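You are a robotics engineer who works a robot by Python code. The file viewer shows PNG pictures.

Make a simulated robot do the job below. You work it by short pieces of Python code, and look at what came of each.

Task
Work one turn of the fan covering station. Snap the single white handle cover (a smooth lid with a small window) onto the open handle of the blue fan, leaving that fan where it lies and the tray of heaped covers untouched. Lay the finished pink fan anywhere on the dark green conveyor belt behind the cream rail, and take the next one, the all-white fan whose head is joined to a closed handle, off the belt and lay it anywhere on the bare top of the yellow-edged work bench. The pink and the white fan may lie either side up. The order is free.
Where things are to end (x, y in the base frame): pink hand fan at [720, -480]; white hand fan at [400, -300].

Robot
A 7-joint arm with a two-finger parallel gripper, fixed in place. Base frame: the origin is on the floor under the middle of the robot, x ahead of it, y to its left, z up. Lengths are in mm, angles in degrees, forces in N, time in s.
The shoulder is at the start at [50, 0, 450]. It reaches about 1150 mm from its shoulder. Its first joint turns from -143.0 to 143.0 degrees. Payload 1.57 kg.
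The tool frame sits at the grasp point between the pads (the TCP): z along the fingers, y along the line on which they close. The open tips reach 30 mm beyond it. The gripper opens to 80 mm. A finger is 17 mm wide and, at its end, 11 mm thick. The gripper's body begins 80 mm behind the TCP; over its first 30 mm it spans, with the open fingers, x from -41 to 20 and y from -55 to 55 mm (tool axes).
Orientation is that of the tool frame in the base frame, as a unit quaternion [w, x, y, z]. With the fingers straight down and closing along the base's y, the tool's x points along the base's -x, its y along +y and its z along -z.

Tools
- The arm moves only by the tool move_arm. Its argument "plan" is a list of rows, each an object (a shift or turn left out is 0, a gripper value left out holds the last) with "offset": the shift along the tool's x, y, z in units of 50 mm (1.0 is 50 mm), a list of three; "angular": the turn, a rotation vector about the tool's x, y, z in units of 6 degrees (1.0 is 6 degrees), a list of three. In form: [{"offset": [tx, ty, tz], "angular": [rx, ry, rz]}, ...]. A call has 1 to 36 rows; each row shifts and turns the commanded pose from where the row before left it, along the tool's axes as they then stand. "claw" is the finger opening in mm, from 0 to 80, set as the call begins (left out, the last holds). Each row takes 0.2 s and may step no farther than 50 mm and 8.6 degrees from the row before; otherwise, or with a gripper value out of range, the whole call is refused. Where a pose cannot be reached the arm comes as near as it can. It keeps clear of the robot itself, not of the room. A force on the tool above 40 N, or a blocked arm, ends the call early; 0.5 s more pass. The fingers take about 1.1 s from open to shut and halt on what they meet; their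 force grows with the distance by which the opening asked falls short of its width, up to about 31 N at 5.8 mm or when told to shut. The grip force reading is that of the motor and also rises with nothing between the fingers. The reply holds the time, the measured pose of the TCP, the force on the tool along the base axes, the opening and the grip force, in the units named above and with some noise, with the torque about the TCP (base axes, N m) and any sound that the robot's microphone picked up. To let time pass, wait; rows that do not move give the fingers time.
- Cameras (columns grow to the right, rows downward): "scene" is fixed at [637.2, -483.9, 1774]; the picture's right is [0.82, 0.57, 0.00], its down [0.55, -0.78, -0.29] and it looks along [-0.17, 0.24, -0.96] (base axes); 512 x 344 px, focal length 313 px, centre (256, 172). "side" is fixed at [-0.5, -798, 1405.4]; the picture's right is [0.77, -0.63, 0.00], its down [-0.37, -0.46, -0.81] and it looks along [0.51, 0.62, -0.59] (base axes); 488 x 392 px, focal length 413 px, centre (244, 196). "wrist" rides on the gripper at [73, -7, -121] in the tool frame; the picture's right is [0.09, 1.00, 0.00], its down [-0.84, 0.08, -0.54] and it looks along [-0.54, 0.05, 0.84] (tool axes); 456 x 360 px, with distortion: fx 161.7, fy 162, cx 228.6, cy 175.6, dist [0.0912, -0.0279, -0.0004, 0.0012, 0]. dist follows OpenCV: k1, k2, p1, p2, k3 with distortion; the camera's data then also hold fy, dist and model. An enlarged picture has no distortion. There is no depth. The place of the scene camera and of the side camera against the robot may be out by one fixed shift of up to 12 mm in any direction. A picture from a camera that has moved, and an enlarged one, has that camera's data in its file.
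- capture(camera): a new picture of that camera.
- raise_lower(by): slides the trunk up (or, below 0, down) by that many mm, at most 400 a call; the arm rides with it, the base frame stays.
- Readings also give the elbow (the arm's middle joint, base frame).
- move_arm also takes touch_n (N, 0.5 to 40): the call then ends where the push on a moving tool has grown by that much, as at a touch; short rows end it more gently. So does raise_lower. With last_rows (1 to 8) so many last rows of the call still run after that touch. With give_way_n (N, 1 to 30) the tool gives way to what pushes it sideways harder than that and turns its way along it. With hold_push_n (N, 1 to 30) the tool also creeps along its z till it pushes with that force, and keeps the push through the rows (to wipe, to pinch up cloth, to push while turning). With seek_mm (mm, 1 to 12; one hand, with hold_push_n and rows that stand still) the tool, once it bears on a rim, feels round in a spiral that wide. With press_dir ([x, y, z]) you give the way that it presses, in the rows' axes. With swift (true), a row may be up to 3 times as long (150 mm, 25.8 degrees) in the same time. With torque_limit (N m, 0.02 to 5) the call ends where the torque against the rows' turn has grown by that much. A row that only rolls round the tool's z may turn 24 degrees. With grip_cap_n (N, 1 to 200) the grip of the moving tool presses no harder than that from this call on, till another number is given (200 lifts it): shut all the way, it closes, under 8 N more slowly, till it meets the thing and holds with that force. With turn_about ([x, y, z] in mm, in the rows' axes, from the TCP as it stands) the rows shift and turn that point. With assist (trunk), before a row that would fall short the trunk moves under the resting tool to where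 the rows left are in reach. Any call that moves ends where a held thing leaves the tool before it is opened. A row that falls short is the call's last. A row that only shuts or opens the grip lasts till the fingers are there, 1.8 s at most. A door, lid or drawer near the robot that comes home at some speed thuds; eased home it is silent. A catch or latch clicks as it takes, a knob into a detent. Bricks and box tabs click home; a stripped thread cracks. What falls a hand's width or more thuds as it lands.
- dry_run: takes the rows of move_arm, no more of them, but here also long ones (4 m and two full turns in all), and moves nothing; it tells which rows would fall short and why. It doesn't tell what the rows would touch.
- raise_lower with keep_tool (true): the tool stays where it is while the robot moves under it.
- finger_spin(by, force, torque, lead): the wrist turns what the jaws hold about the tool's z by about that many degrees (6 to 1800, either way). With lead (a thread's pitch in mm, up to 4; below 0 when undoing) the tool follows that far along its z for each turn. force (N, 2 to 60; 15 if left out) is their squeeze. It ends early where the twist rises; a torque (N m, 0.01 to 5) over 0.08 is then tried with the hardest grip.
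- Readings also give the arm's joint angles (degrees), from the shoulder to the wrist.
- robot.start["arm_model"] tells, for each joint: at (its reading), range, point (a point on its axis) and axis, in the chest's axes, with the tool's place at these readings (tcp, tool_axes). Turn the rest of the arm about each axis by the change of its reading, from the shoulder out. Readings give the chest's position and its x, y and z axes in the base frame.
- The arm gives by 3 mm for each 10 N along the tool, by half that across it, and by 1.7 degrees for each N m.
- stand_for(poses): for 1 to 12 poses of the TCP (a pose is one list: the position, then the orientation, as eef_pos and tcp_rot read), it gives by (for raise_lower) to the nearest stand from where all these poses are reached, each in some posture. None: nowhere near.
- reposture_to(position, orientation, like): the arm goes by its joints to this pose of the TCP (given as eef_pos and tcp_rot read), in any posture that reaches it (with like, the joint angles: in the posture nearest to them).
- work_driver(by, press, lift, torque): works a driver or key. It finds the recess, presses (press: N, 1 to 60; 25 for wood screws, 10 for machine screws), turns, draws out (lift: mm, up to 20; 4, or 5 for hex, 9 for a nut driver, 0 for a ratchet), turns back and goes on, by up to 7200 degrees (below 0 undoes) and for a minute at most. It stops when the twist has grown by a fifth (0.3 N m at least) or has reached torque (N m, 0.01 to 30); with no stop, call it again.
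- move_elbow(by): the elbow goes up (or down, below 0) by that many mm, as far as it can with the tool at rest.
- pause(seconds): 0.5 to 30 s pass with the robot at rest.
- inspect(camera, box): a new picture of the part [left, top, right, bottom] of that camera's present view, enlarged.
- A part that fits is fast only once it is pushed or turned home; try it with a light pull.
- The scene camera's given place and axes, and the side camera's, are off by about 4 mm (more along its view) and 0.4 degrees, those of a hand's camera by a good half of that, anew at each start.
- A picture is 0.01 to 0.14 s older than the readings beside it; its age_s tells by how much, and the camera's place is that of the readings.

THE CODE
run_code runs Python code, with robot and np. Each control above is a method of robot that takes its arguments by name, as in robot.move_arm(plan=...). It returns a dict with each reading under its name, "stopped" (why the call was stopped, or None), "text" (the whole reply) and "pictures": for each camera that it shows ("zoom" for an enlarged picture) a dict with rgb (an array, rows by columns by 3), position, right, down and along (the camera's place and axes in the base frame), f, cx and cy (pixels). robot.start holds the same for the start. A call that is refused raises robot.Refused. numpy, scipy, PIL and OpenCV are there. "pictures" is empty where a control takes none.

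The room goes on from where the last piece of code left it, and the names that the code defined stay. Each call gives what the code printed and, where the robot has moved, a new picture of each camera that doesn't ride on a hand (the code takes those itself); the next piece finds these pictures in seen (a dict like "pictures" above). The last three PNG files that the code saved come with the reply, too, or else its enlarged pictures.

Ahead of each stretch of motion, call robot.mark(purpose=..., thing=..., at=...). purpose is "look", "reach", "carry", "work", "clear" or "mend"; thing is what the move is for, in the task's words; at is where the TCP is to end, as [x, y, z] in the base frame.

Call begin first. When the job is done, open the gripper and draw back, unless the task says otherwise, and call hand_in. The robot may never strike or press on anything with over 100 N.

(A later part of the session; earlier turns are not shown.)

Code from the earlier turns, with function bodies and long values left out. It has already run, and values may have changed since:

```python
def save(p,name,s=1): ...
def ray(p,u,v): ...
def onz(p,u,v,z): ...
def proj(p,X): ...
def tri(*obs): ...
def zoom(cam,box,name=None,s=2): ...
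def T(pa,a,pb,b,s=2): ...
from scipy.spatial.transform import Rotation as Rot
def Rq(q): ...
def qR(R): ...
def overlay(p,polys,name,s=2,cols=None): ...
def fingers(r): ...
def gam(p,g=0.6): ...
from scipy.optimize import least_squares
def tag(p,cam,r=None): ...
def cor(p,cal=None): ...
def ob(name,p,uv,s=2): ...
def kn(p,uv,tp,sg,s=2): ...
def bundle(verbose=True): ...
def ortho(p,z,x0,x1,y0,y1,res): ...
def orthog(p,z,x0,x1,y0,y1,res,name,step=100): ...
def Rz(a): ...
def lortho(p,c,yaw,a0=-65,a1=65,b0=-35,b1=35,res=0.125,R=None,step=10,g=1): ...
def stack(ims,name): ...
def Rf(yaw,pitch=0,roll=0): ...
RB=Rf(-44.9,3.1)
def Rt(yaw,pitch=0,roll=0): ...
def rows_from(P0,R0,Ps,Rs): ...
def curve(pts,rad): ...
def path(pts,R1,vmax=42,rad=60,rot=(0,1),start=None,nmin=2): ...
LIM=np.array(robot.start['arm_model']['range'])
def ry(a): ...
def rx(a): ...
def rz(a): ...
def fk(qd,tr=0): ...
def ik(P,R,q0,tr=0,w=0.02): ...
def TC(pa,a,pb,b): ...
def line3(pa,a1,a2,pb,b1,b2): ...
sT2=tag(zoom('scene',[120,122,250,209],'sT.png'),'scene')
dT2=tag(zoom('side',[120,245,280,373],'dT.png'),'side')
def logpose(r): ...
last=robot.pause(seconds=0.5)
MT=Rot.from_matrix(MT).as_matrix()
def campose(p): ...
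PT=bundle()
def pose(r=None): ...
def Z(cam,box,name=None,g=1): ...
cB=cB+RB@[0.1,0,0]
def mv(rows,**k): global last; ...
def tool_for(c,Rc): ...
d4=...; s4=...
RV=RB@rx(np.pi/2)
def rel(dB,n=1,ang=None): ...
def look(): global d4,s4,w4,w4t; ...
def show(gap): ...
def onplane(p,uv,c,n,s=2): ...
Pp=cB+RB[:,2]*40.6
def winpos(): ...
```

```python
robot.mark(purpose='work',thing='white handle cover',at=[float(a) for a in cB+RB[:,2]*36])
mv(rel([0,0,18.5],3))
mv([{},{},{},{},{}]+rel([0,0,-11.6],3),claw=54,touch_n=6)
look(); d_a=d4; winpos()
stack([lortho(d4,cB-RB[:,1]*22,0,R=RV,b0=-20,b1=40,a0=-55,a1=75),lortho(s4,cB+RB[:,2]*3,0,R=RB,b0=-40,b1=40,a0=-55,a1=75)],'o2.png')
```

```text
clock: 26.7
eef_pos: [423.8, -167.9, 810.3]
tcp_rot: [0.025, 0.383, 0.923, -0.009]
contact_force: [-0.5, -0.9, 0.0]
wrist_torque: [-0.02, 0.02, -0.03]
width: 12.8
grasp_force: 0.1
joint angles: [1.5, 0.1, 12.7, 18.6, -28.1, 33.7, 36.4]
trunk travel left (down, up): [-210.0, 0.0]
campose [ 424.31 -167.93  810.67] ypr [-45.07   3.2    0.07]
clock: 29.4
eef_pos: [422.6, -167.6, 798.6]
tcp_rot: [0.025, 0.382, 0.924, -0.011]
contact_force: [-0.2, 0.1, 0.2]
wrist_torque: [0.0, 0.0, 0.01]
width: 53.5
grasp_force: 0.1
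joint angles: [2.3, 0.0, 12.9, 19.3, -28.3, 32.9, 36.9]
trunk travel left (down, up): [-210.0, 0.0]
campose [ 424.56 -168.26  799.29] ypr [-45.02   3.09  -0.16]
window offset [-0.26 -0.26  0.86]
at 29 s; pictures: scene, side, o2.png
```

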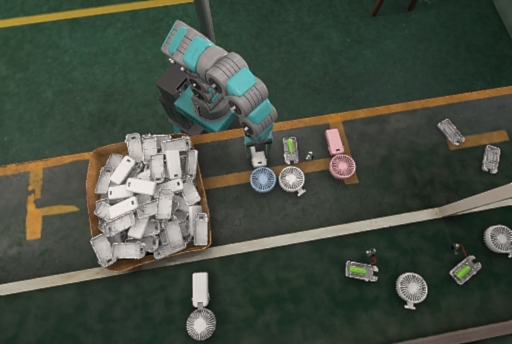

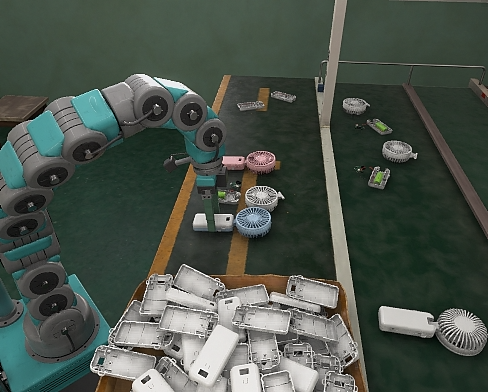

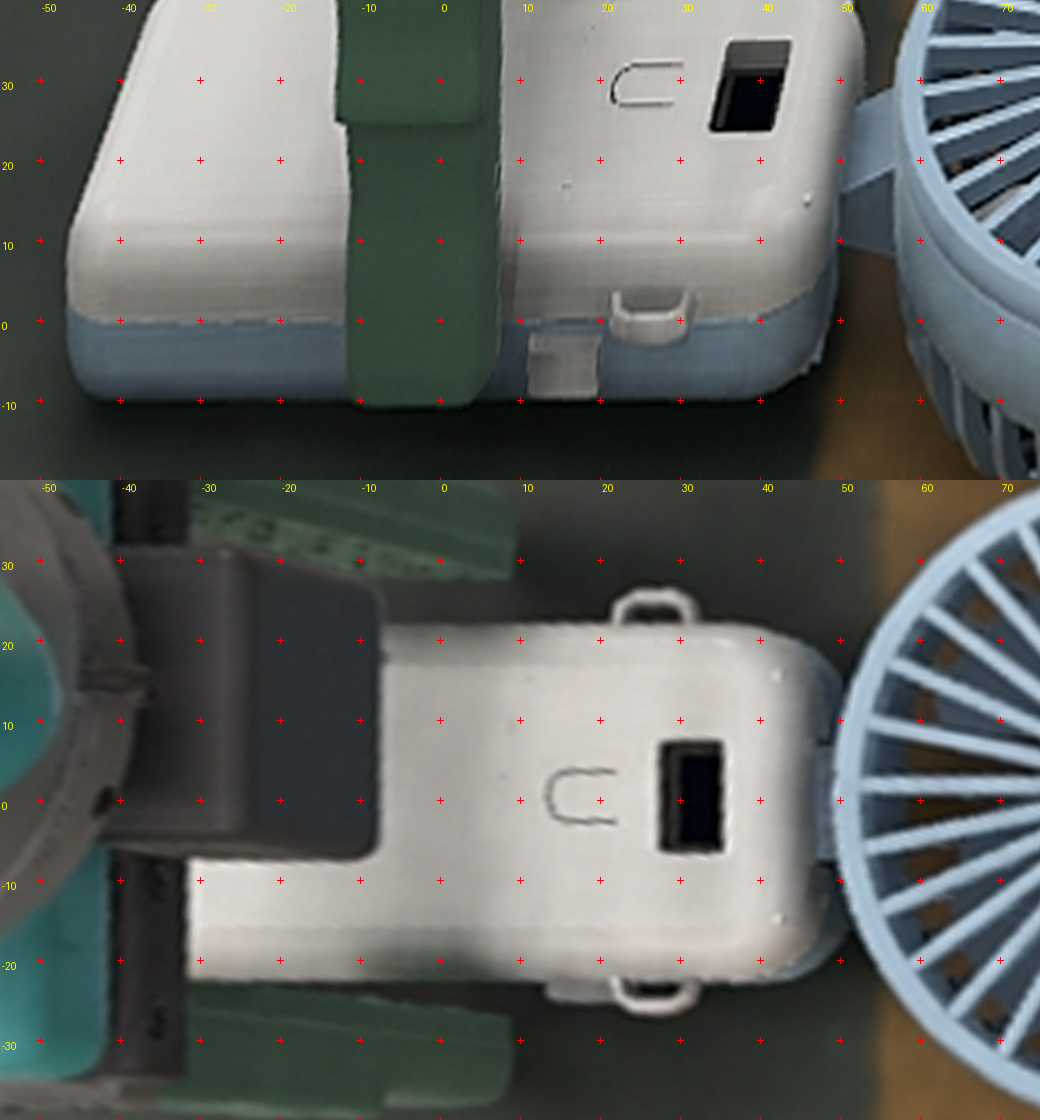

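```python
mv(rel([0,-0.8,0],1)+[{},{},{}]+rel([0,0,3.2],2)+[{},{},{}],claw=39.5)
look(); winpos()
stack([lortho(p,cB-RB[:,1]*22,0,R=RV,b0=-20,b1=40,a0=-55,a1=75) for p in (d_a,d4)],'o2.png')
```

```text
clock: 32.7
eef_pos: [422.1, -169.2, 801.8]
tcp_rot: [0.024, 0.383, 0.923, -0.011]
contact_force: [-0.2, 0.9, -1.7]
mean force: [0.09, -0.12, -1.07]
wrist_torque: [0.06, 0.0, 0.0]
width: 43.1
grasp_force: 20.0
joint angles: [2.1, 0.1, 12.8, 19.0, -28.2, 33.3, 36.6]
trunk travel left (down, up): [-210.0, 0.0]
campose [ 423.92 -168.87  802.94] ypr [-45.08   2.97  -0.09]
window offset [-1.23 -0.47  4.5 ]
at 33 s; pictures: scene, side, o2.png
```

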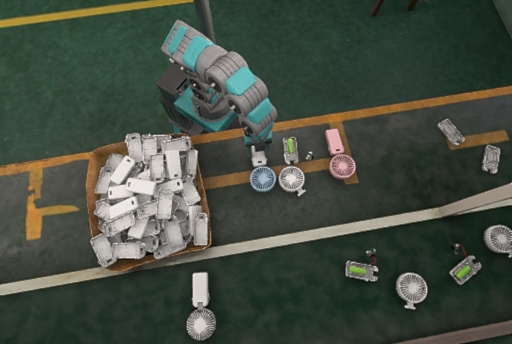

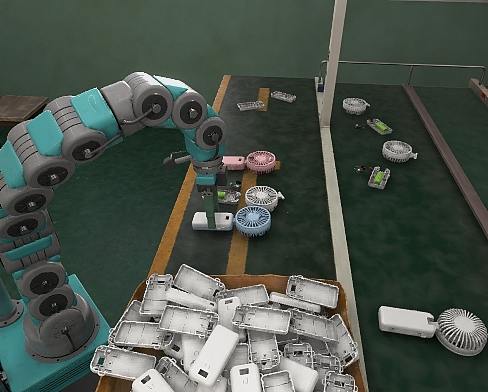

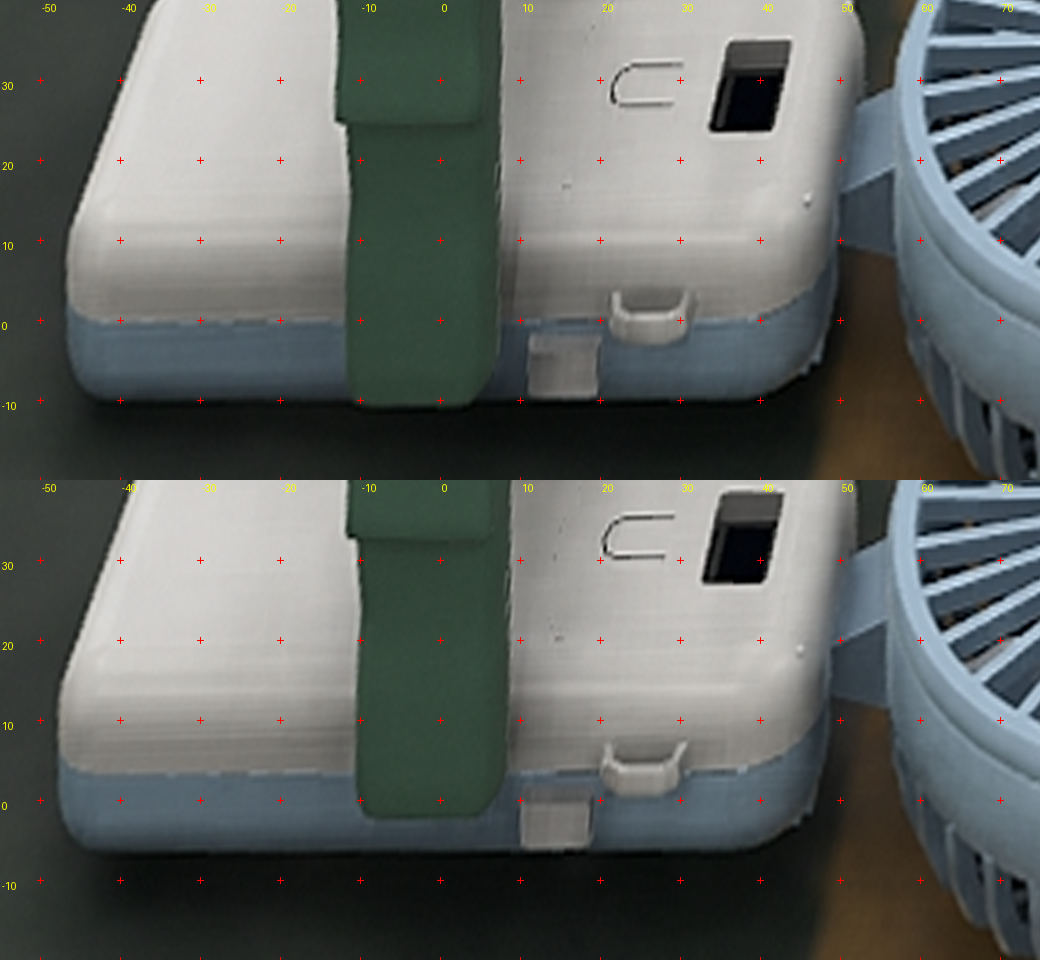

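```python
mv(rel([0.8,0.1,-3.9],2)); look(); winpos()
yP=-44.7; RP=Rf(yP,3.1); cP=PT['pwin']-RP@[35,0,11]; print('cP',cP)
LP=34; RgP=Rt(yP,LP); PgP=np.array([cP[0],cP[1],759.3])-RgP[:,2]*30; print(PgP)
yD=-42; RdP=Rt(yD,LP); tip=np.array([720,-480,759.])-Rz(yD)@[44,0,0]; PdP=tip-RdP[:,2]*30; print(PdP)
P,R=pose()
pre=PgP+[0,0,22]-RgP[:,2]*6
r1,Ps1=path([P+[0,0,45],pre+[-12,-12,26],pre],RgP,rad=40,rot=(0.1,0.92),vmax=36)
r2,Ps2=path([PgP],RgP,start=(pre,RgP))
r3,Ps3=path([PgP+[0,0,60],PdP+[-8,8,58],PdP+[0,0,12]],RdP,start=(PgP,RgP),rad=50)
print(len(r1),len(r3),robot.dry_run(plan=r1+r2+r3)['text']); print(Ps1);print(Ps3)
q=np.array(last['joint angles'])
for p,r in [(pre,RgP),(PgP,RgP),(Ps3[len(Ps3)//2],RdP),(PdP,RdP)]:
    q,e=ik(p,r,q,40); pts=fk(q,40)[2]; print(q,e); print(np.c_[pts,(pts[:,0]-pts[:,1]-440)*.707][3:].round(0).tolist())
```

```text
clock: 33.5
eef_pos: [421.8, -168.7, 798.8]
tcp_rot: [0.025, 0.383, 0.923, -0.012]
contact_force: [1.2, 0.3, 1.4]
wrist_torque: [0.03, 0.0, 0.01]
width: 43.1
grasp_force: 19.8
joint angles: [2.4, 0.0, 12.9, 19.3, -28.3, 33.0, 36.7]
trunk travel left (down, up): [-210.0, 0.0]
campose [ 422.95 -170.57  799.21] ypr [-44.99   3.09  -0.05]
window offset [-1.31 -0.89  1.01]
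cP [615.54  19.43 764.96]
[603.62  31.23 784.17]
[ 674.83 -439.33  783.87]
12 16 every row is in reach
[[ 422.95 -170.57  805.7 ]
 [ 424.54 -168.74  824.88]
 [ 441.07 -149.63  842.47]
 [ 462.28 -125.12  842.54]
 [ 483.5  -100.6   841.64]
 [ 504.73  -76.07  840.74]
 [ 525.95  -51.55  839.83]
 [ 547.17  -27.02  838.93]
 [ 568.4    -2.51  837.82]
 [ 589.05   20.83  829.69]
 [ 598.73   31.08  816.58]
 [ 601.23   33.59  811.15]]
[[ 603.62   31.23  792.17]
 [ 603.91   29.06  815.97]
 [ 607.7     1.36  841.74]
 [ 613.09  -38.09  843.83]
 [ 618.51  -77.72  843.63]
 [ 623.92 -117.35  843.43]
 [ 629.34 -156.97  843.24]
 [ 634.75 -196.6   843.04]
 [ 640.17 -236.23  842.84]
 [ 645.59 -275.85  842.64]
 [ 651.   -315.48  842.45]
 [ 656.42 -355.11  842.25]
 [ 661.93 -394.69  841.37]
 [ 669.07 -429.52  825.33]
 [ 673.48 -437.98  803.64]
 [ 674.83 -439.33  795.87]]
[-19.57   4.65  -0.06  18.47 -30.91  25.95  67.09] 5.709715242289055e-05
[[83.0, 12.0, 788.0, -261.0], [99.0, 18.0, 858.0, -253.0], [115.0, 24.0, 928.0, -246.0], [152.0, 37.0, 989.0, -230.0], [204.0, 55.0, 1034.0, -206.0], [268.0, 78.0, 1060.0, -177.0], [336.0, 102.0, 1062.0, -146.0], [395.0, 123.0, 1065.0, -119.0], [462.0, 130.0, 1040.0, -76.0], [516.0, 118.0, 993.0, -30.0], [540.0, 95.0, 944.0, 4.0], [601.0, 34.0, 815.0, 90.0]]
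[-19.     4.64  -0.08  19.81 -31.47  24.32  69.46] 1.8085586789461544e-05
[[83.0, 11.0, 788.0, -261.0], [99.0, 17.0, 858.0, -253.0], [116.0, 23.0, 928.0, -246.0], [153.0, 36.0, 988.0, -228.0], [208.0, 55.0, 1031.0, -203.0], [273.0, 78.0, 1051.0, -173.0], [341.0, 101.0, 1047.0, -141.0], [401.0, 122.0, 1044.0, -114.0], [466.0, 128.0, 1015.0, -72.0], [518.0, 116.0, 966.0, -27.0], [542.0, 92.0, 917.0, 7.0], [604.0, 31.0, 788.0, 94.0]]
[ -0.17   6.48   8.69  14.24 -35.06  24.47  33.3 ] 9.453109023063489e-05
[[98.0, 0.0, 785.0, -242.0], [122.0, -11.0, 852.0, -217.0], [145.0, -32.0, 917.0, -186.0], [184.0, -53.0, 974.0, -144.0], [236.0, -72.0, 1019.0, -93.0], [299.0, -87.0, 1051.0, -38.0], [369.0, -99.0, 1066.0, 19.0], [430.0, -109.0, 1079.0, 70.0], [497.0, -130.0, 1065.0, 132.0], [551.0, -156.0, 1025.0, 188.0], [576.0, -178.0, 975.0, 222.0], [640.0, -236.0, 847.0, 309.0]]
[ 15.73  14.42  10.09   6.63 -19.57  24.69   7.3 ] 0.00018545482953967498
[[148.0, -28.0, 761.0, -187.0], [191.0, -53.0, 812.0, -138.0], [229.0, -89.0, 862.0, -86.0], [273.0, -127.0, 905.0, -28.0], [321.0, -166.0, 941.0, 33.0], [374.0, -205.0, 971.0, 98.0], [430.0, -244.0, 993.0, 166.0], [480.0, -278.0, 1012.0, 225.0], [537.0, -321.0, 1004.0, 296.0], [585.0, -359.0, 966.0, 357.0], [610.0, -381.0, 916.0, 390.0], [675.0, -439.0, 788.0, 477.0]]
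at 34 s; pictures: scene, side, 257_zoom.png, 259_zoom.png, 261_zoom.png
```

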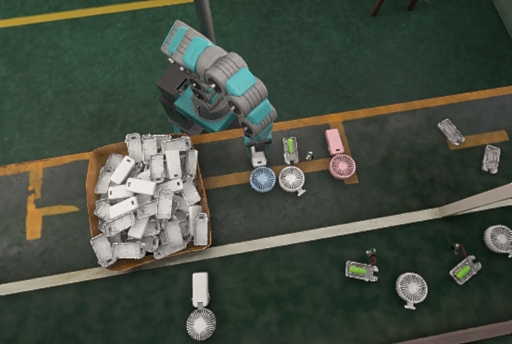

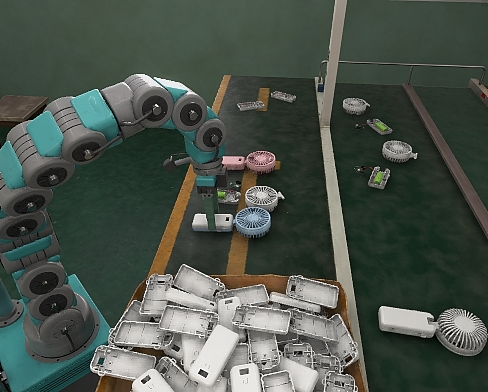

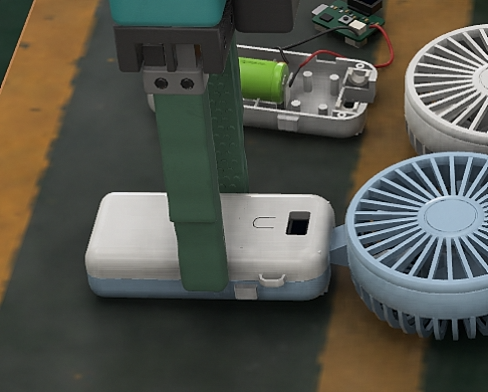

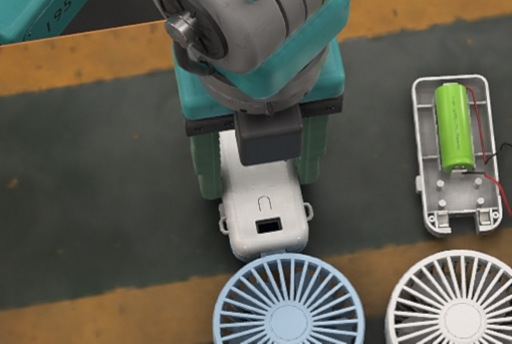

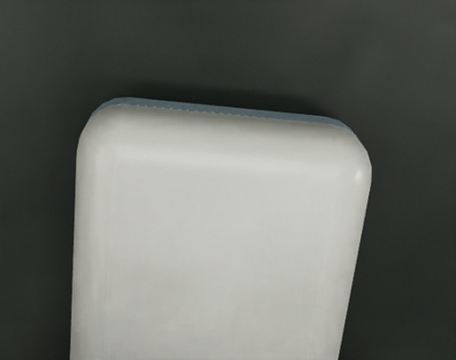

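```python
robot.mark(purpose='clear',thing='white handle cover',at=[float(a) for a in P])
mv([{}],claw=66)
robot.mark(purpose='reach',thing='pink fan',at=[float(a) for a in PgP])
P,R=pose()
r1,Ps1=path([P+[0,0,45],pre+[-12,-12,26],pre],RgP,rad=40,rot=(0.1,0.92),vmax=36)
mv(r1)
w5=Z('wrist',[130,70,340,236]); d5=Z('side',[190,120,290,200]); s5=Z('scene',[290,112,390,179])
stack([lortho(w5,cP+RP[:,2]*11,0,R=RP,a0=-60,a1=100,b0=-45,b1=45,res=0.2),lortho(s5,cP+RP[:,2]*11,0,R=RP,a0=-60,a1=100,b0=-45,b1=45,res=0.2)],'o1.png'); save(d5,'b.png',2)
```

```text
clock: 34.5
eef_pos: [421.9, -169.0, 798.6]
tcp_rot: [0.024, 0.383, 0.924, -0.01]
contact_force: [0.7, 0.1, 1.1]
mean force: [-0.11, 0.09, 0.82]
wrist_torque: [0.02, 0.01, 0.0]
width: 66.2
grasp_force: 0.1
joint angles: [2.4, 0.0, 12.9, 19.3, -28.3, 33.0, 36.6]
trunk travel left (down, up): [-210.0, 0.0]
campose [ 423.08 -170.9   799.03] ypr [-44.99   3.04  -0.11]
clock: 37.8
eef_pos: [600.7, 35.4, 812.1]
tcp_rot: [0.272, 0.365, 0.883, -0.112]
contact_force: [0.1, 0.0, -0.3]
wrist_torque: [0.01, -0.04, 0.01]
width: 66.2
grasp_force: 0.1
joint angles: [-8.4, 4.5, -7.7, 18.4, -14.3, 24.9, 61.0]
trunk travel left (down, up): [-210.0, 0.0]
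campose [602.47  35.98 811.45] ypr [-44.84  34.1    0.11]
at 38 s; pictures: scene, side, o1.png, b.png
```

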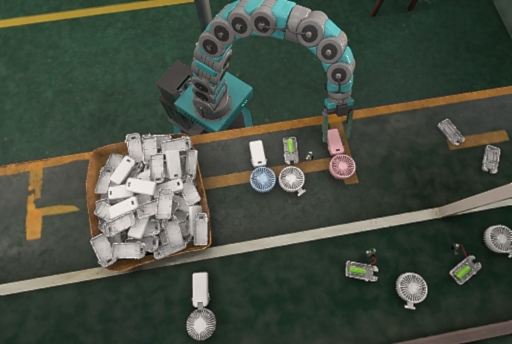

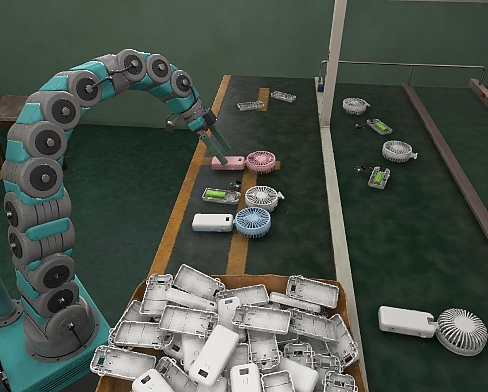

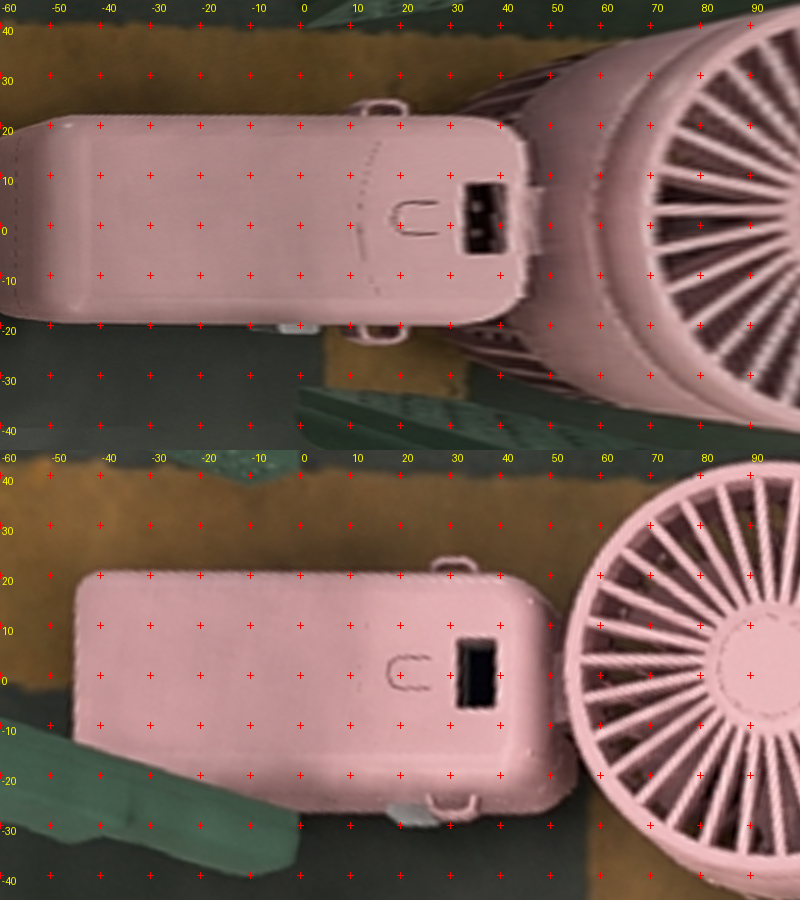

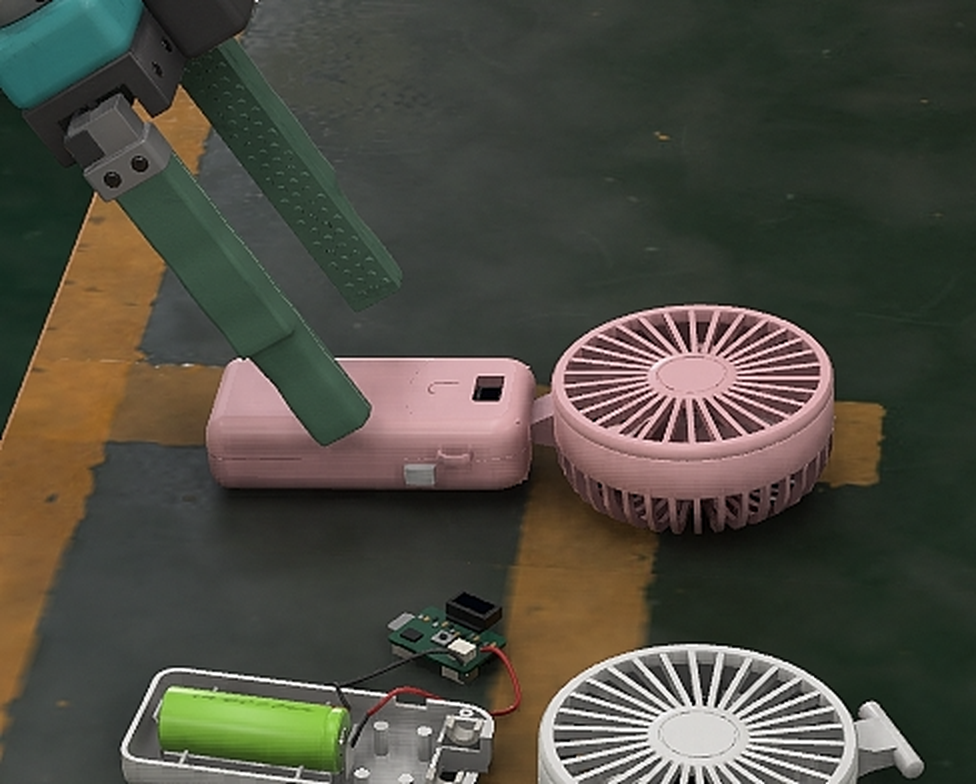

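```python
r2,_=path([PgP+RP[:,1]*1.5],RgP,vmax=12)
mv(r2,touch_n=6)
if last['stopped'] is None:
    mv([{}],claw=35)
w6=Z('wrist',[130,70,340,236],'a.png'); d6=Z('side',[190,120,290,200],'b.png')
```

```text
clock: 39.4
eef_pos: [602.6, 31.8, 784.3]
tcp_rot: [0.272, 0.365, 0.884, -0.111]
contact_force: [0.2, 0.1, -0.3]
wrist_torque: [-0.01, -0.01, -0.01]
width: 66.2
grasp_force: 0.2
joint angles: [-9.7, 4.5, -6.9, 19.8, -16.6, 23.2, 63.4]
trunk travel left (down, up): [-210.0, 0.0]
campose [605.21  30.48 783.46] ypr [-44.81  34.2    0.06]
clock: 40.3
eef_pos: [603.6, 32.2, 781.9]
tcp_rot: [0.272, 0.364, 0.884, -0.111]
contact_force: [0.0, 0.6, 0.1]
mean force: [0.26, 0.35, 0.09]
wrist_torque: [0.05, 0.02, 0.05]
width: 43.2
grasp_force: 25.0
joint angles: [-9.7, 4.4, -6.9, 19.9, -16.5, 23.1, 63.4]
trunk travel left (down, up): [-210.0, 0.0]
campose [604.87  30.73 783.43] ypr [-44.82  34.27   0.08]
at 40 s; pictures: scene, side, a.png, b.png
```

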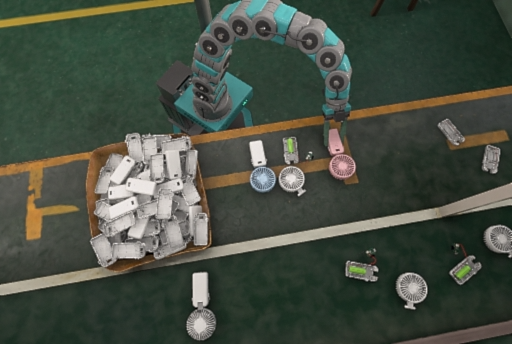

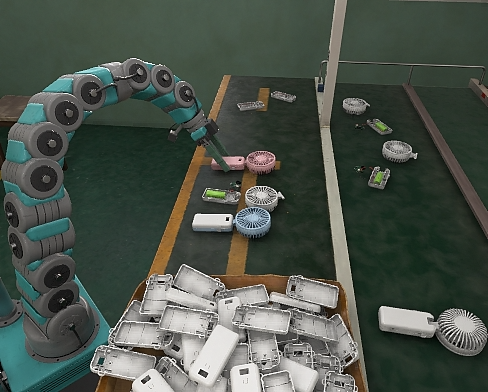

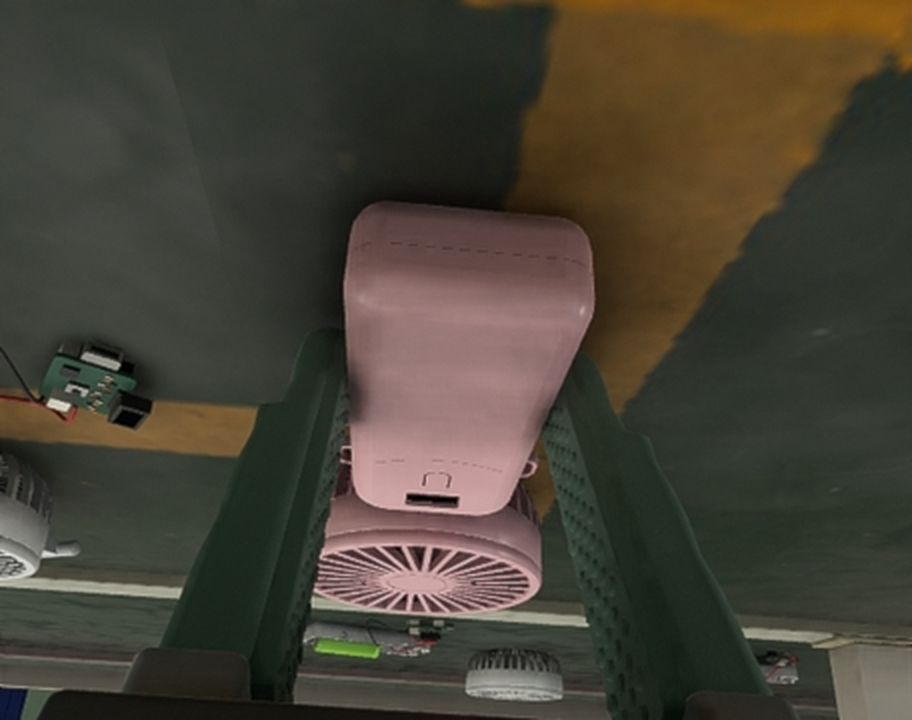

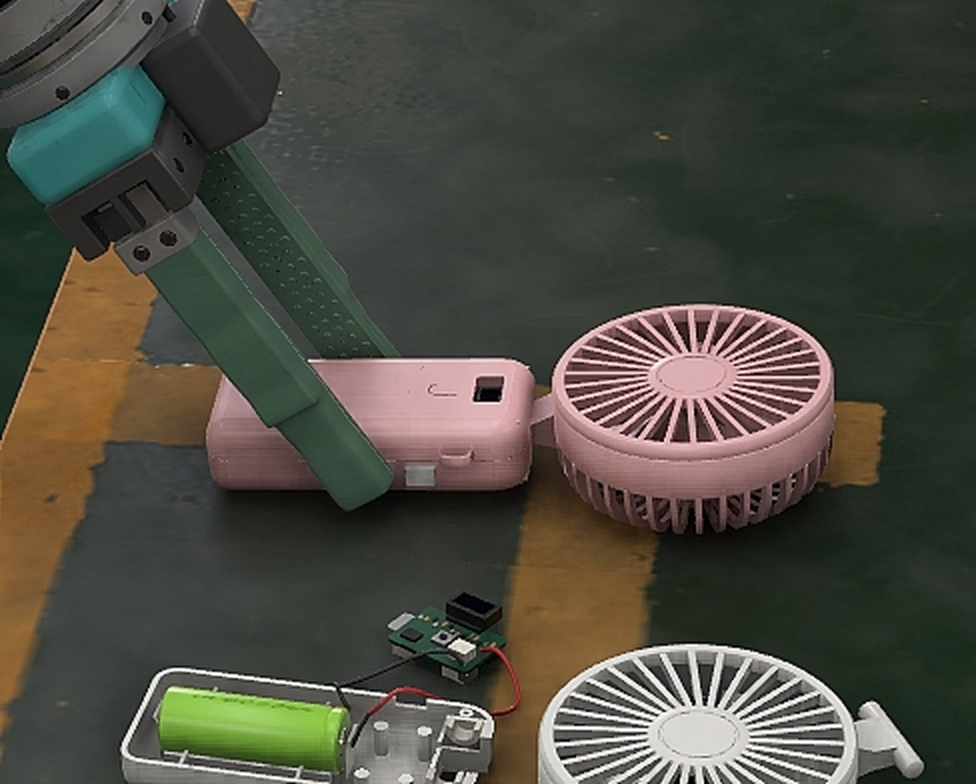

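```python
P,R=pose(); RdP=Rt(yD,34.2)
r3,Ps3=path([P+[0,0,62],PdP+[-8,8,58],PdP+[0,0,12]],RdP,rad=50,vmax=40)
d=robot.dry_run(plan=r3); print(d['text'])
if d['text'].startswith('every'):
    robot.mark(purpose='carry',thing='pink fan',at=[float(a) for a in PdP])
    mv(r3)
    w7=Z('wrist',[130,70,340,236],'a.png'); d7=Z('side',[340,180,488,299],'b.png')
```

```text
every row is in reach
clock: 44.9
eef_pos: [674.8, -438.7, 796.3]
tcp_rot: [0.272, 0.343, 0.893, -0.105]
contact_force: [-0.2, -0.3, -1.6]
wrist_torque: [0.08, 0.02, 0.0]
width: 43.2
grasp_force: 24.8
joint angles: [5.4, 15.0, 15.3, 3.8, -25.4, 26.6, 3.8]
trunk travel left (down, up): [-210.0, 0.0]
campose [ 676.14 -439.71  795.73] ypr [-41.93  33.83  -0.05]
at 45 s; pictures: scene, side, a.png, b.png
```

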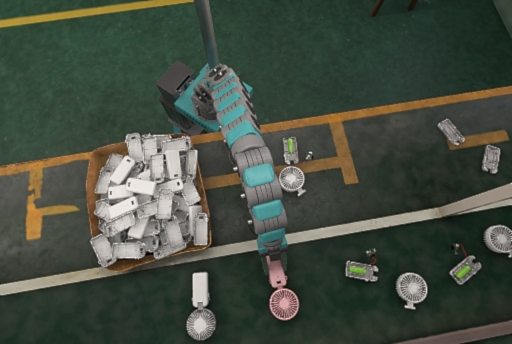

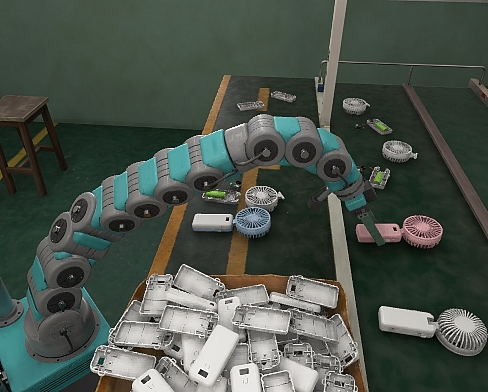

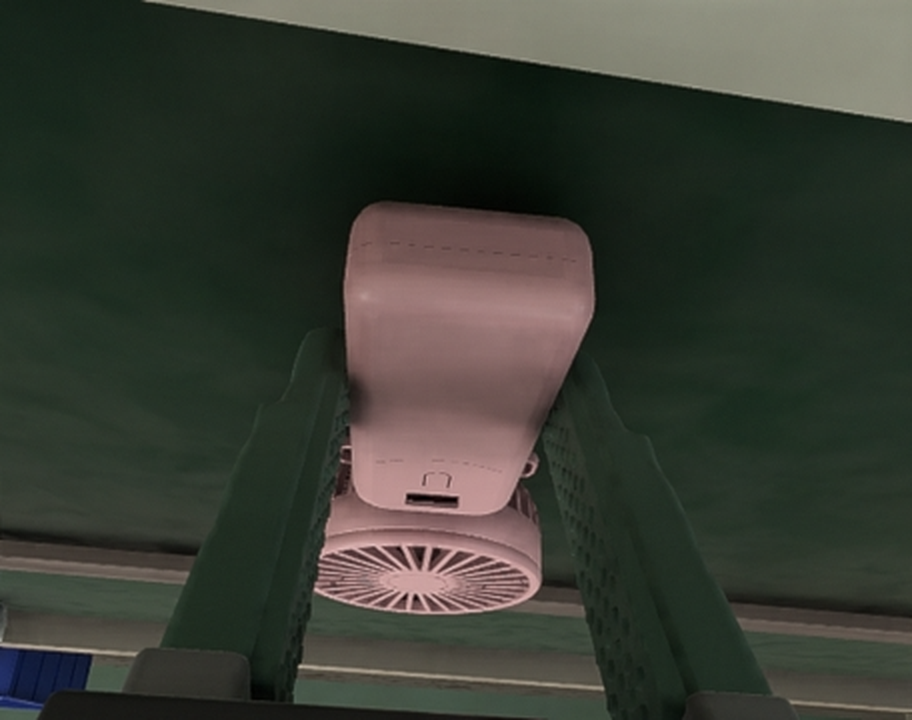

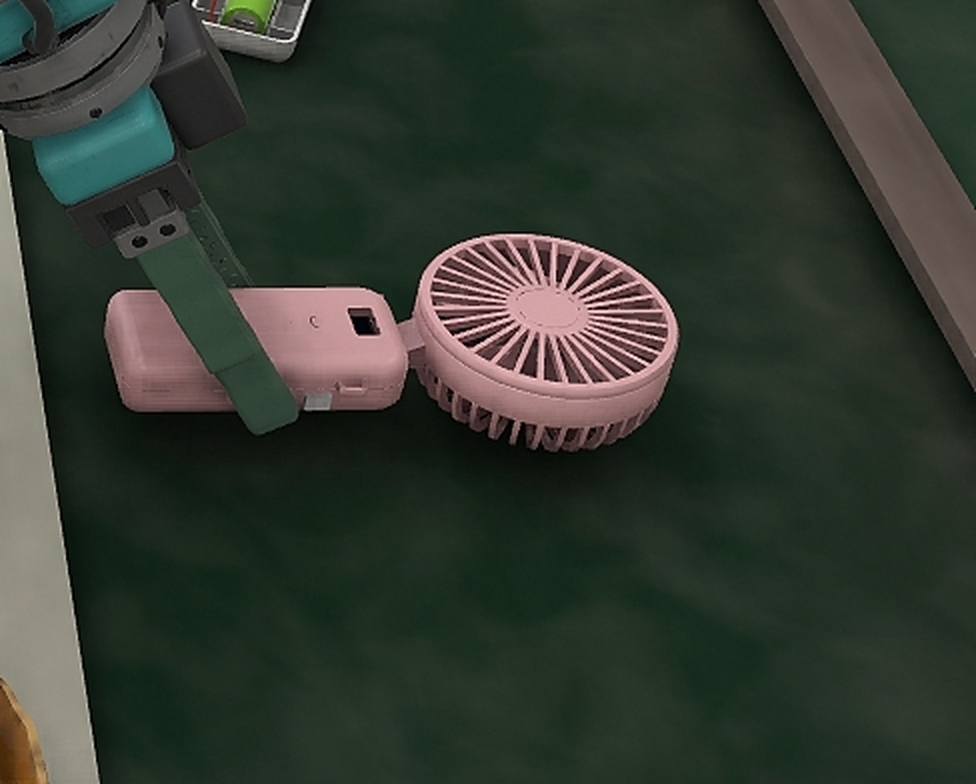

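```python
def relb(d,n=1):
    P,R=pose(); o=R.T@np.array(d,float)/50/n
    return [{'offset':[float(a) for a in o]} for i in range(n)]
mv(relb([0,0,-8],2)+relb([0,0,-12],6),touch_n=3.5)
w7=Z('wrist',[130,70,340,236],'a.png'); d7=Z('side',[340,180,488,299],'b.png')
```

```text
clock: 46.7
eef_pos: [675.0, -438.1, 782.2]
tcp_rot: [0.273, 0.343, 0.892, -0.106]
contact_force: [-0.9, 0.2, 1.1]
wrist_torque: [-0.03, -0.06, -0.06]
width: 43.2
grasp_force: 26.1
joint angles: [5.3, 14.3, 15.7, 5.3, -27.2, 25.1, 5.6]
trunk travel left (down, up): [-210.0, 0.0]
stopped in row 7: the force on the tool changed by as much as was asked; the commanded pose now lies on the row's line, as far along as the tool got
campose [ 675.56 -439.84  783.35] ypr [-41.97  34.25  -0.16]
at 47 s; pictures: scene, side, a.png, b.png
```

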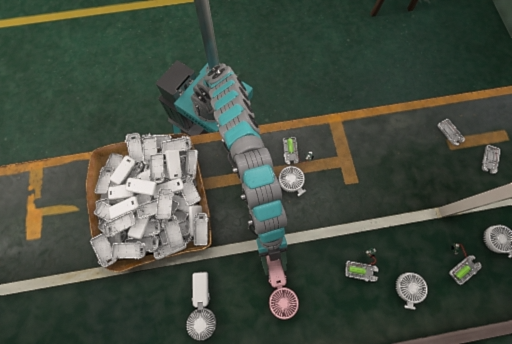

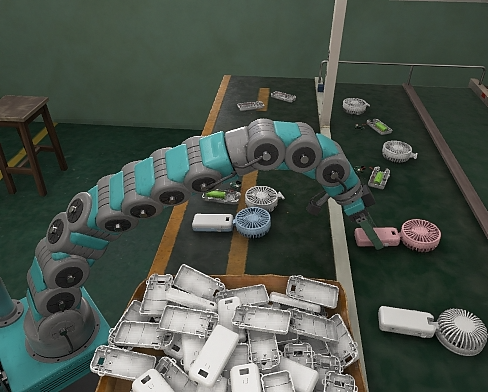

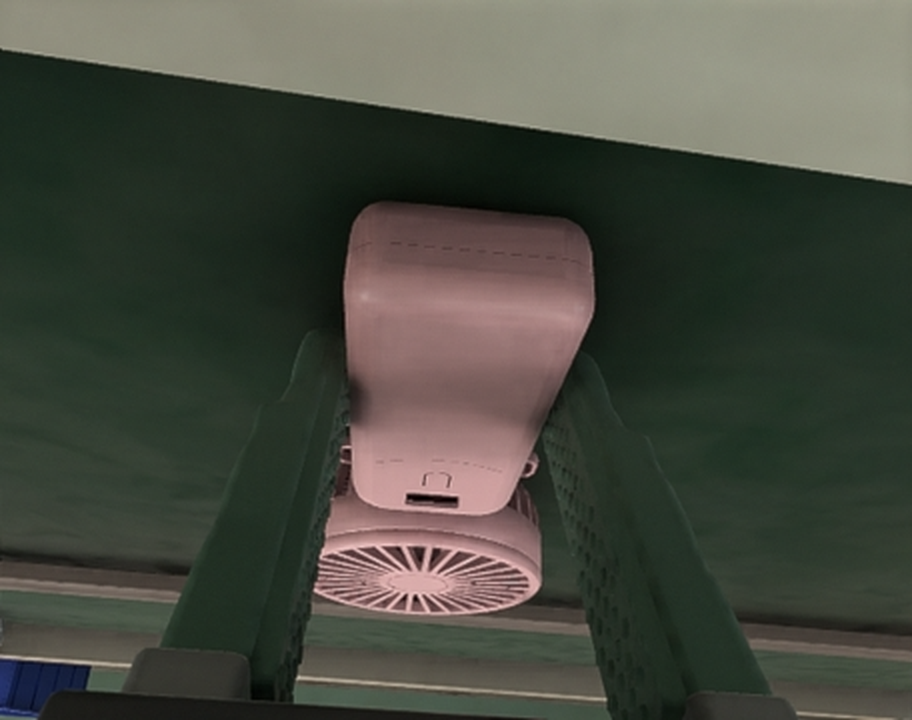

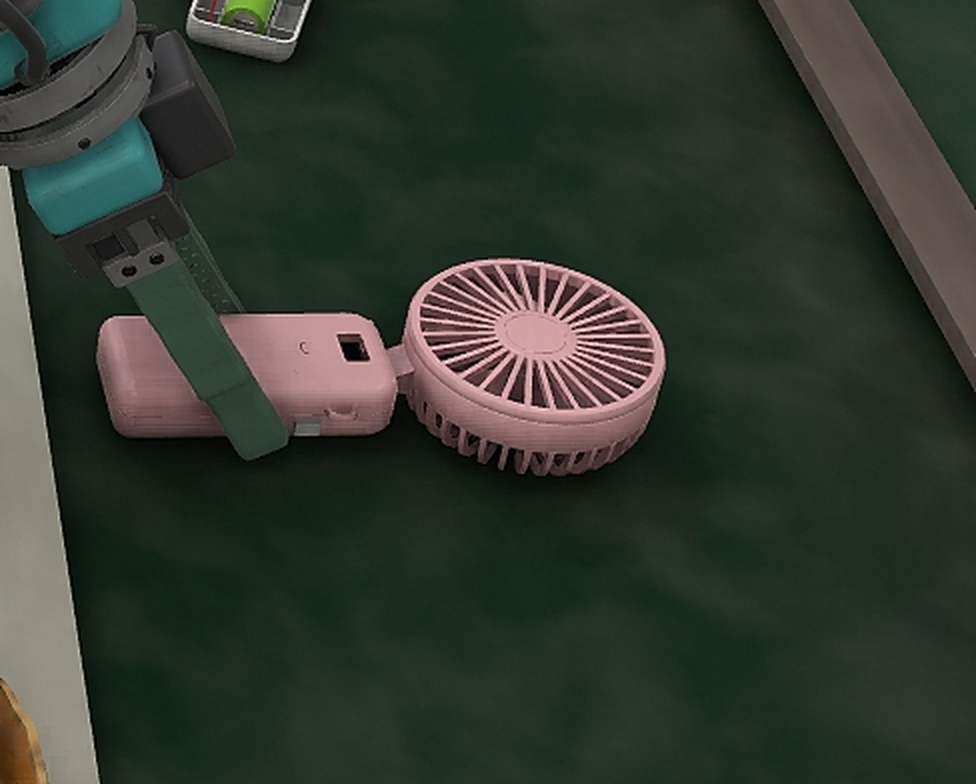

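```python
print(TC(sT2,(597,228),dT2,(388,122)),TC(sT2,(543,127),dT2,(195,185)),TC(sT2,(628,610),dT2,(868,245)))
yW=-50.7; RW=Rf(yW,1.5); cW=(PT['wn1']+PT['wn2'])/2-RW@[36.5,0,0]; print(cW)
trayP=np.array([[479,-501,803],[469,-525,802],[470,-508,800],[422,-451,806],[423,-549,802],[389,-613,818],[338,-508,836],[306,-533,837],[440,-555,803],[215,-272,805],list(TC(sT2,(597,228),dT2,(388,122))[0]),[370,-415,815],[300,-350,810]])+[2,0,0]
cc0=np.array([73,-11,-120.5]); camc=np.array([cc0+MT@[i*15,j*15,k] for i in(-1,1) for j in(-1,1) for k in(3,-30)])
P,R=pose()
for LW in (30,32,34):
    RgW=Rt(yW,LW); PgW=np.array([cW[0],cW[1],759.5])-RgW[:,2]*30
    preW=PgW+[0,0,20]-RgW[:,2]*10
    r1,Ps1=path([P+[0,0,25]-R[:,2]*25,preW+[6,10,18],preW],RgW,rad=35,rot=(0.15,0.9),vmax=36)
    r2,_=path([PgW],RgW,start=(preW,RgW))
    RdW=Rt(-45,LW); PdW=np.array([400,-300,759.5])-Rz(-45)@[44,0,0]-RdW[:,2]*30
    r3,Ps3=path([PgW+[0,0,35]+[5,12,0],(560,-530,850),(470,-360,855),PdW+[8,-8,62],PdW+[0,0,12]],RdW,start=(PgW,RgW),rad=40,vmax=40)
    print(LW,PgW,'cam low',(PgW+camc@RgW.T)[np.argsort((camc@RgW.T)[:,2])[:2]],len(r1),len(r2),len(r3),robot.dry_run(plan=r1+r2+r3)['text'])
    q=np.array(last['joint angles'])
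    for p,r in [(PgW,RgW),(PdW,RdW)]:
        q,e=ik(p,r,q,40); pts=fk(q,40)[2][:-1]; print(q,round(e,1),np.linalg.norm(pts[:,None]-trayP[None],axis=2).min(0))
```

```text
(array([ 266.09, -293.72,  824.52]), np.float64(0.4)) (array([ 212.06, -266.69,  809.48]), np.float64(2.6)) (array([ 366.98, -409.56,  795.72]), np.float64(0.7))
[ 530.12 -622.08  776.05]
30 [ 520.61 -610.47  785.48] cam low [[ 441.29 -508.93  837.97]
 [ 419.69 -529.7   839.33]] 10 2 15 every row is in reach
[ 32.58  17.74  11.17   0.83 -11.32  30.23  -6.88] 0.0 [130.81 124.36 130.81 161.3  130.31 146.85 163.71 185.92 124.35  94.03
  87.67 170.51 129.62]
[ 34.86  -5.74   2.3   28.82 -12.01  17.61  15.13] 0.0 [366.88 382.43 369.37 299.41 385.96 431.91 319.   340.77 396.64 162.07
 138.69 247.5  185.48]
32 [ 520.05 -609.78  784.94] cam low [[ 439.61 -506.88  832.9 ]
 [ 417.98 -527.61  834.35]] 10 2 15 every row is in reach
[ 27.61  16.59  13.95   2.15 -15.47  28.35  -7.27] 0.0 [126.46 120.31 126.37 155.21 125.99 144.48 158.02 180.93 120.56 106.72
  98.35 176.09 143.99]
[ 33.61  -6.23   3.54  29.46 -16.86  16.78  19.04] 0.0 [370.89 386.41 373.31 302.96 389.68 435.63 322.32 343.81 400.5  159.31
 138.01 250.53 186.61]
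34 [ 519.49 -609.1   784.37] cam low [[ 438.04 -504.96  827.74]
 [ 416.38 -525.66  829.27]] 10 2 15 every row is in reach
[ 23.34  15.5   16.37   3.26 -19.57  26.62  -7.19] 0.0 [122.14 116.3  121.95 149.08 121.7  142.23 152.39 176.02 116.81 116.99
 107.25 179.24 150.37]
[ 32.71  -6.72   4.56  30.11 -21.37  15.99  22.77] 0.0 [374.8  390.29 377.14 306.44 393.32 439.27 325.59 346.81 404.26 156.62
 137.45 253.52 187.77]
at 47 s; pictures: scene, side
```

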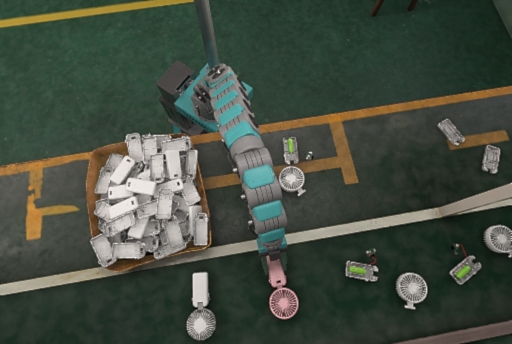

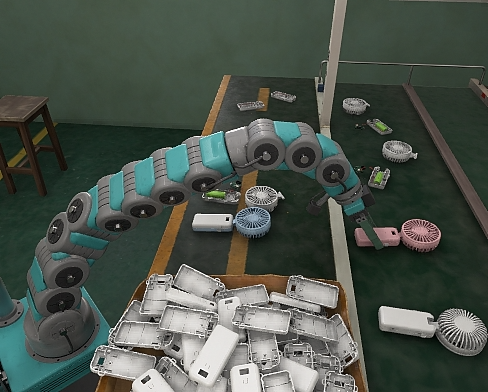

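```python
def segd(pts,X):
    A,B=pts[:-1],pts[1:]; t=np.clip(((X-A)*(B-A)).sum(1)/((B-A)**2).sum(1),0,1); return np.linalg.norm(A+t[:,None]*(B-A)-X,axis=1).min()
def ik3(P,R,q3,q0):
    def f(q):
        p,r,_=fk(q,40); return np.r_[p-P-[0,0,4],5*np.degrees(Rot.from_matrix(r@R.T).as_rotvec()),10*(q[2]-q3)]
    s=least_squares(f,np.clip(q0,LIM[:,0]+.01,LIM[:,1]-.01),bounds=(LIM[:,0],LIM[:,1])); return s.x,np.linalg.norm(s.fun[:6])
print('fk now',fk(last['joint angles'],40)[0],fk(last['joint angles'],40)[2][8],last['elbow'])
for LW in (32,34):
    RgW=Rt(yW,LW); PgW=np.array([cW[0],cW[1],759.5])-RgW[:,2]*30
    q=np.array([27,16,14,2,-15,28,-7.])
    for q3 in (22,18,14,10,5,0,-5):
        q,e=ik3(PgW,RgW,q3,q); pts=fk(q,40)[2][:-1]
        edge=min(segd(pts,np.array([x,x-440,750.])) for x in range(150,400,10))
        print(LW,q.round(0),round(e,1),[round(segd(pts,X)) for X in trayP[9:]],round(edge))
sR=Z('scene',[170,90,330,198],'a.png'); dR=Z('side',[20,110,280,319],'b.png')
```

```text
fk now [ 673.25 -438.37  787.61] [ 375.39 -198.2   962.42] [375.1, -195.1, 960.9]
32 [ 13.  21.  22.  -6. -14.  33. -15.] 7.9 [113, 80, 140, 107] 47
32 [ 22.  23.  18.  -9.  -8.  36. -13.] 0.0 [104, 68, 115, 81] 12
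32 [ 30.  25.  14. -12.  -2.  39. -10.] 3.0 [100, 65, 88, 56] 17
32 [ 36.  25.  10. -11.  -2.  39.  -8.] 9.7 [87, 55, 85, 47] 14
32 [ 44.  25.   5. -11.  -1.  39.  -5.] 15.3 [69, 42, 82, 32] 12
32 [ 53.  25.  -0. -10.   1.  39.  -1.] 17.1 [54, 35, 82, 19] 10
32 [ 61.  25.  -5. -11.   3.  39.   2.] 14.9 [46, 40, 84, 17] 10
34 [ 13.  21.  22.  -6. -14.  33. -15.] 0.8 [113, 80, 140, 107] 47
34 [ 20.  16.  18.   2. -21.  27.  -9.] 0.0 [114, 102, 175, 143] 109
34 [ 28.  15.  14.   5. -17.  26.  -6.] 0.0 [118, 113, 184, 155] 122
34 [ 35.  15.  10.   6. -13.  25.  -4.] 0.0 [121, 120, 187, 162] 127
34 [44. 15.  5.  7. -6. 24. -3.] 0.0 [122, 125, 187, 168] 130
34 [53. 15.  0.  7.  1. 24. -2.] 0.0 [121, 127, 187, 169] 132
34 [61. 15. -5.  7.  8. 24. -1.] 0.0 [118, 125, 187, 167] 133
at 47 s; pictures: a.png, b.png
```

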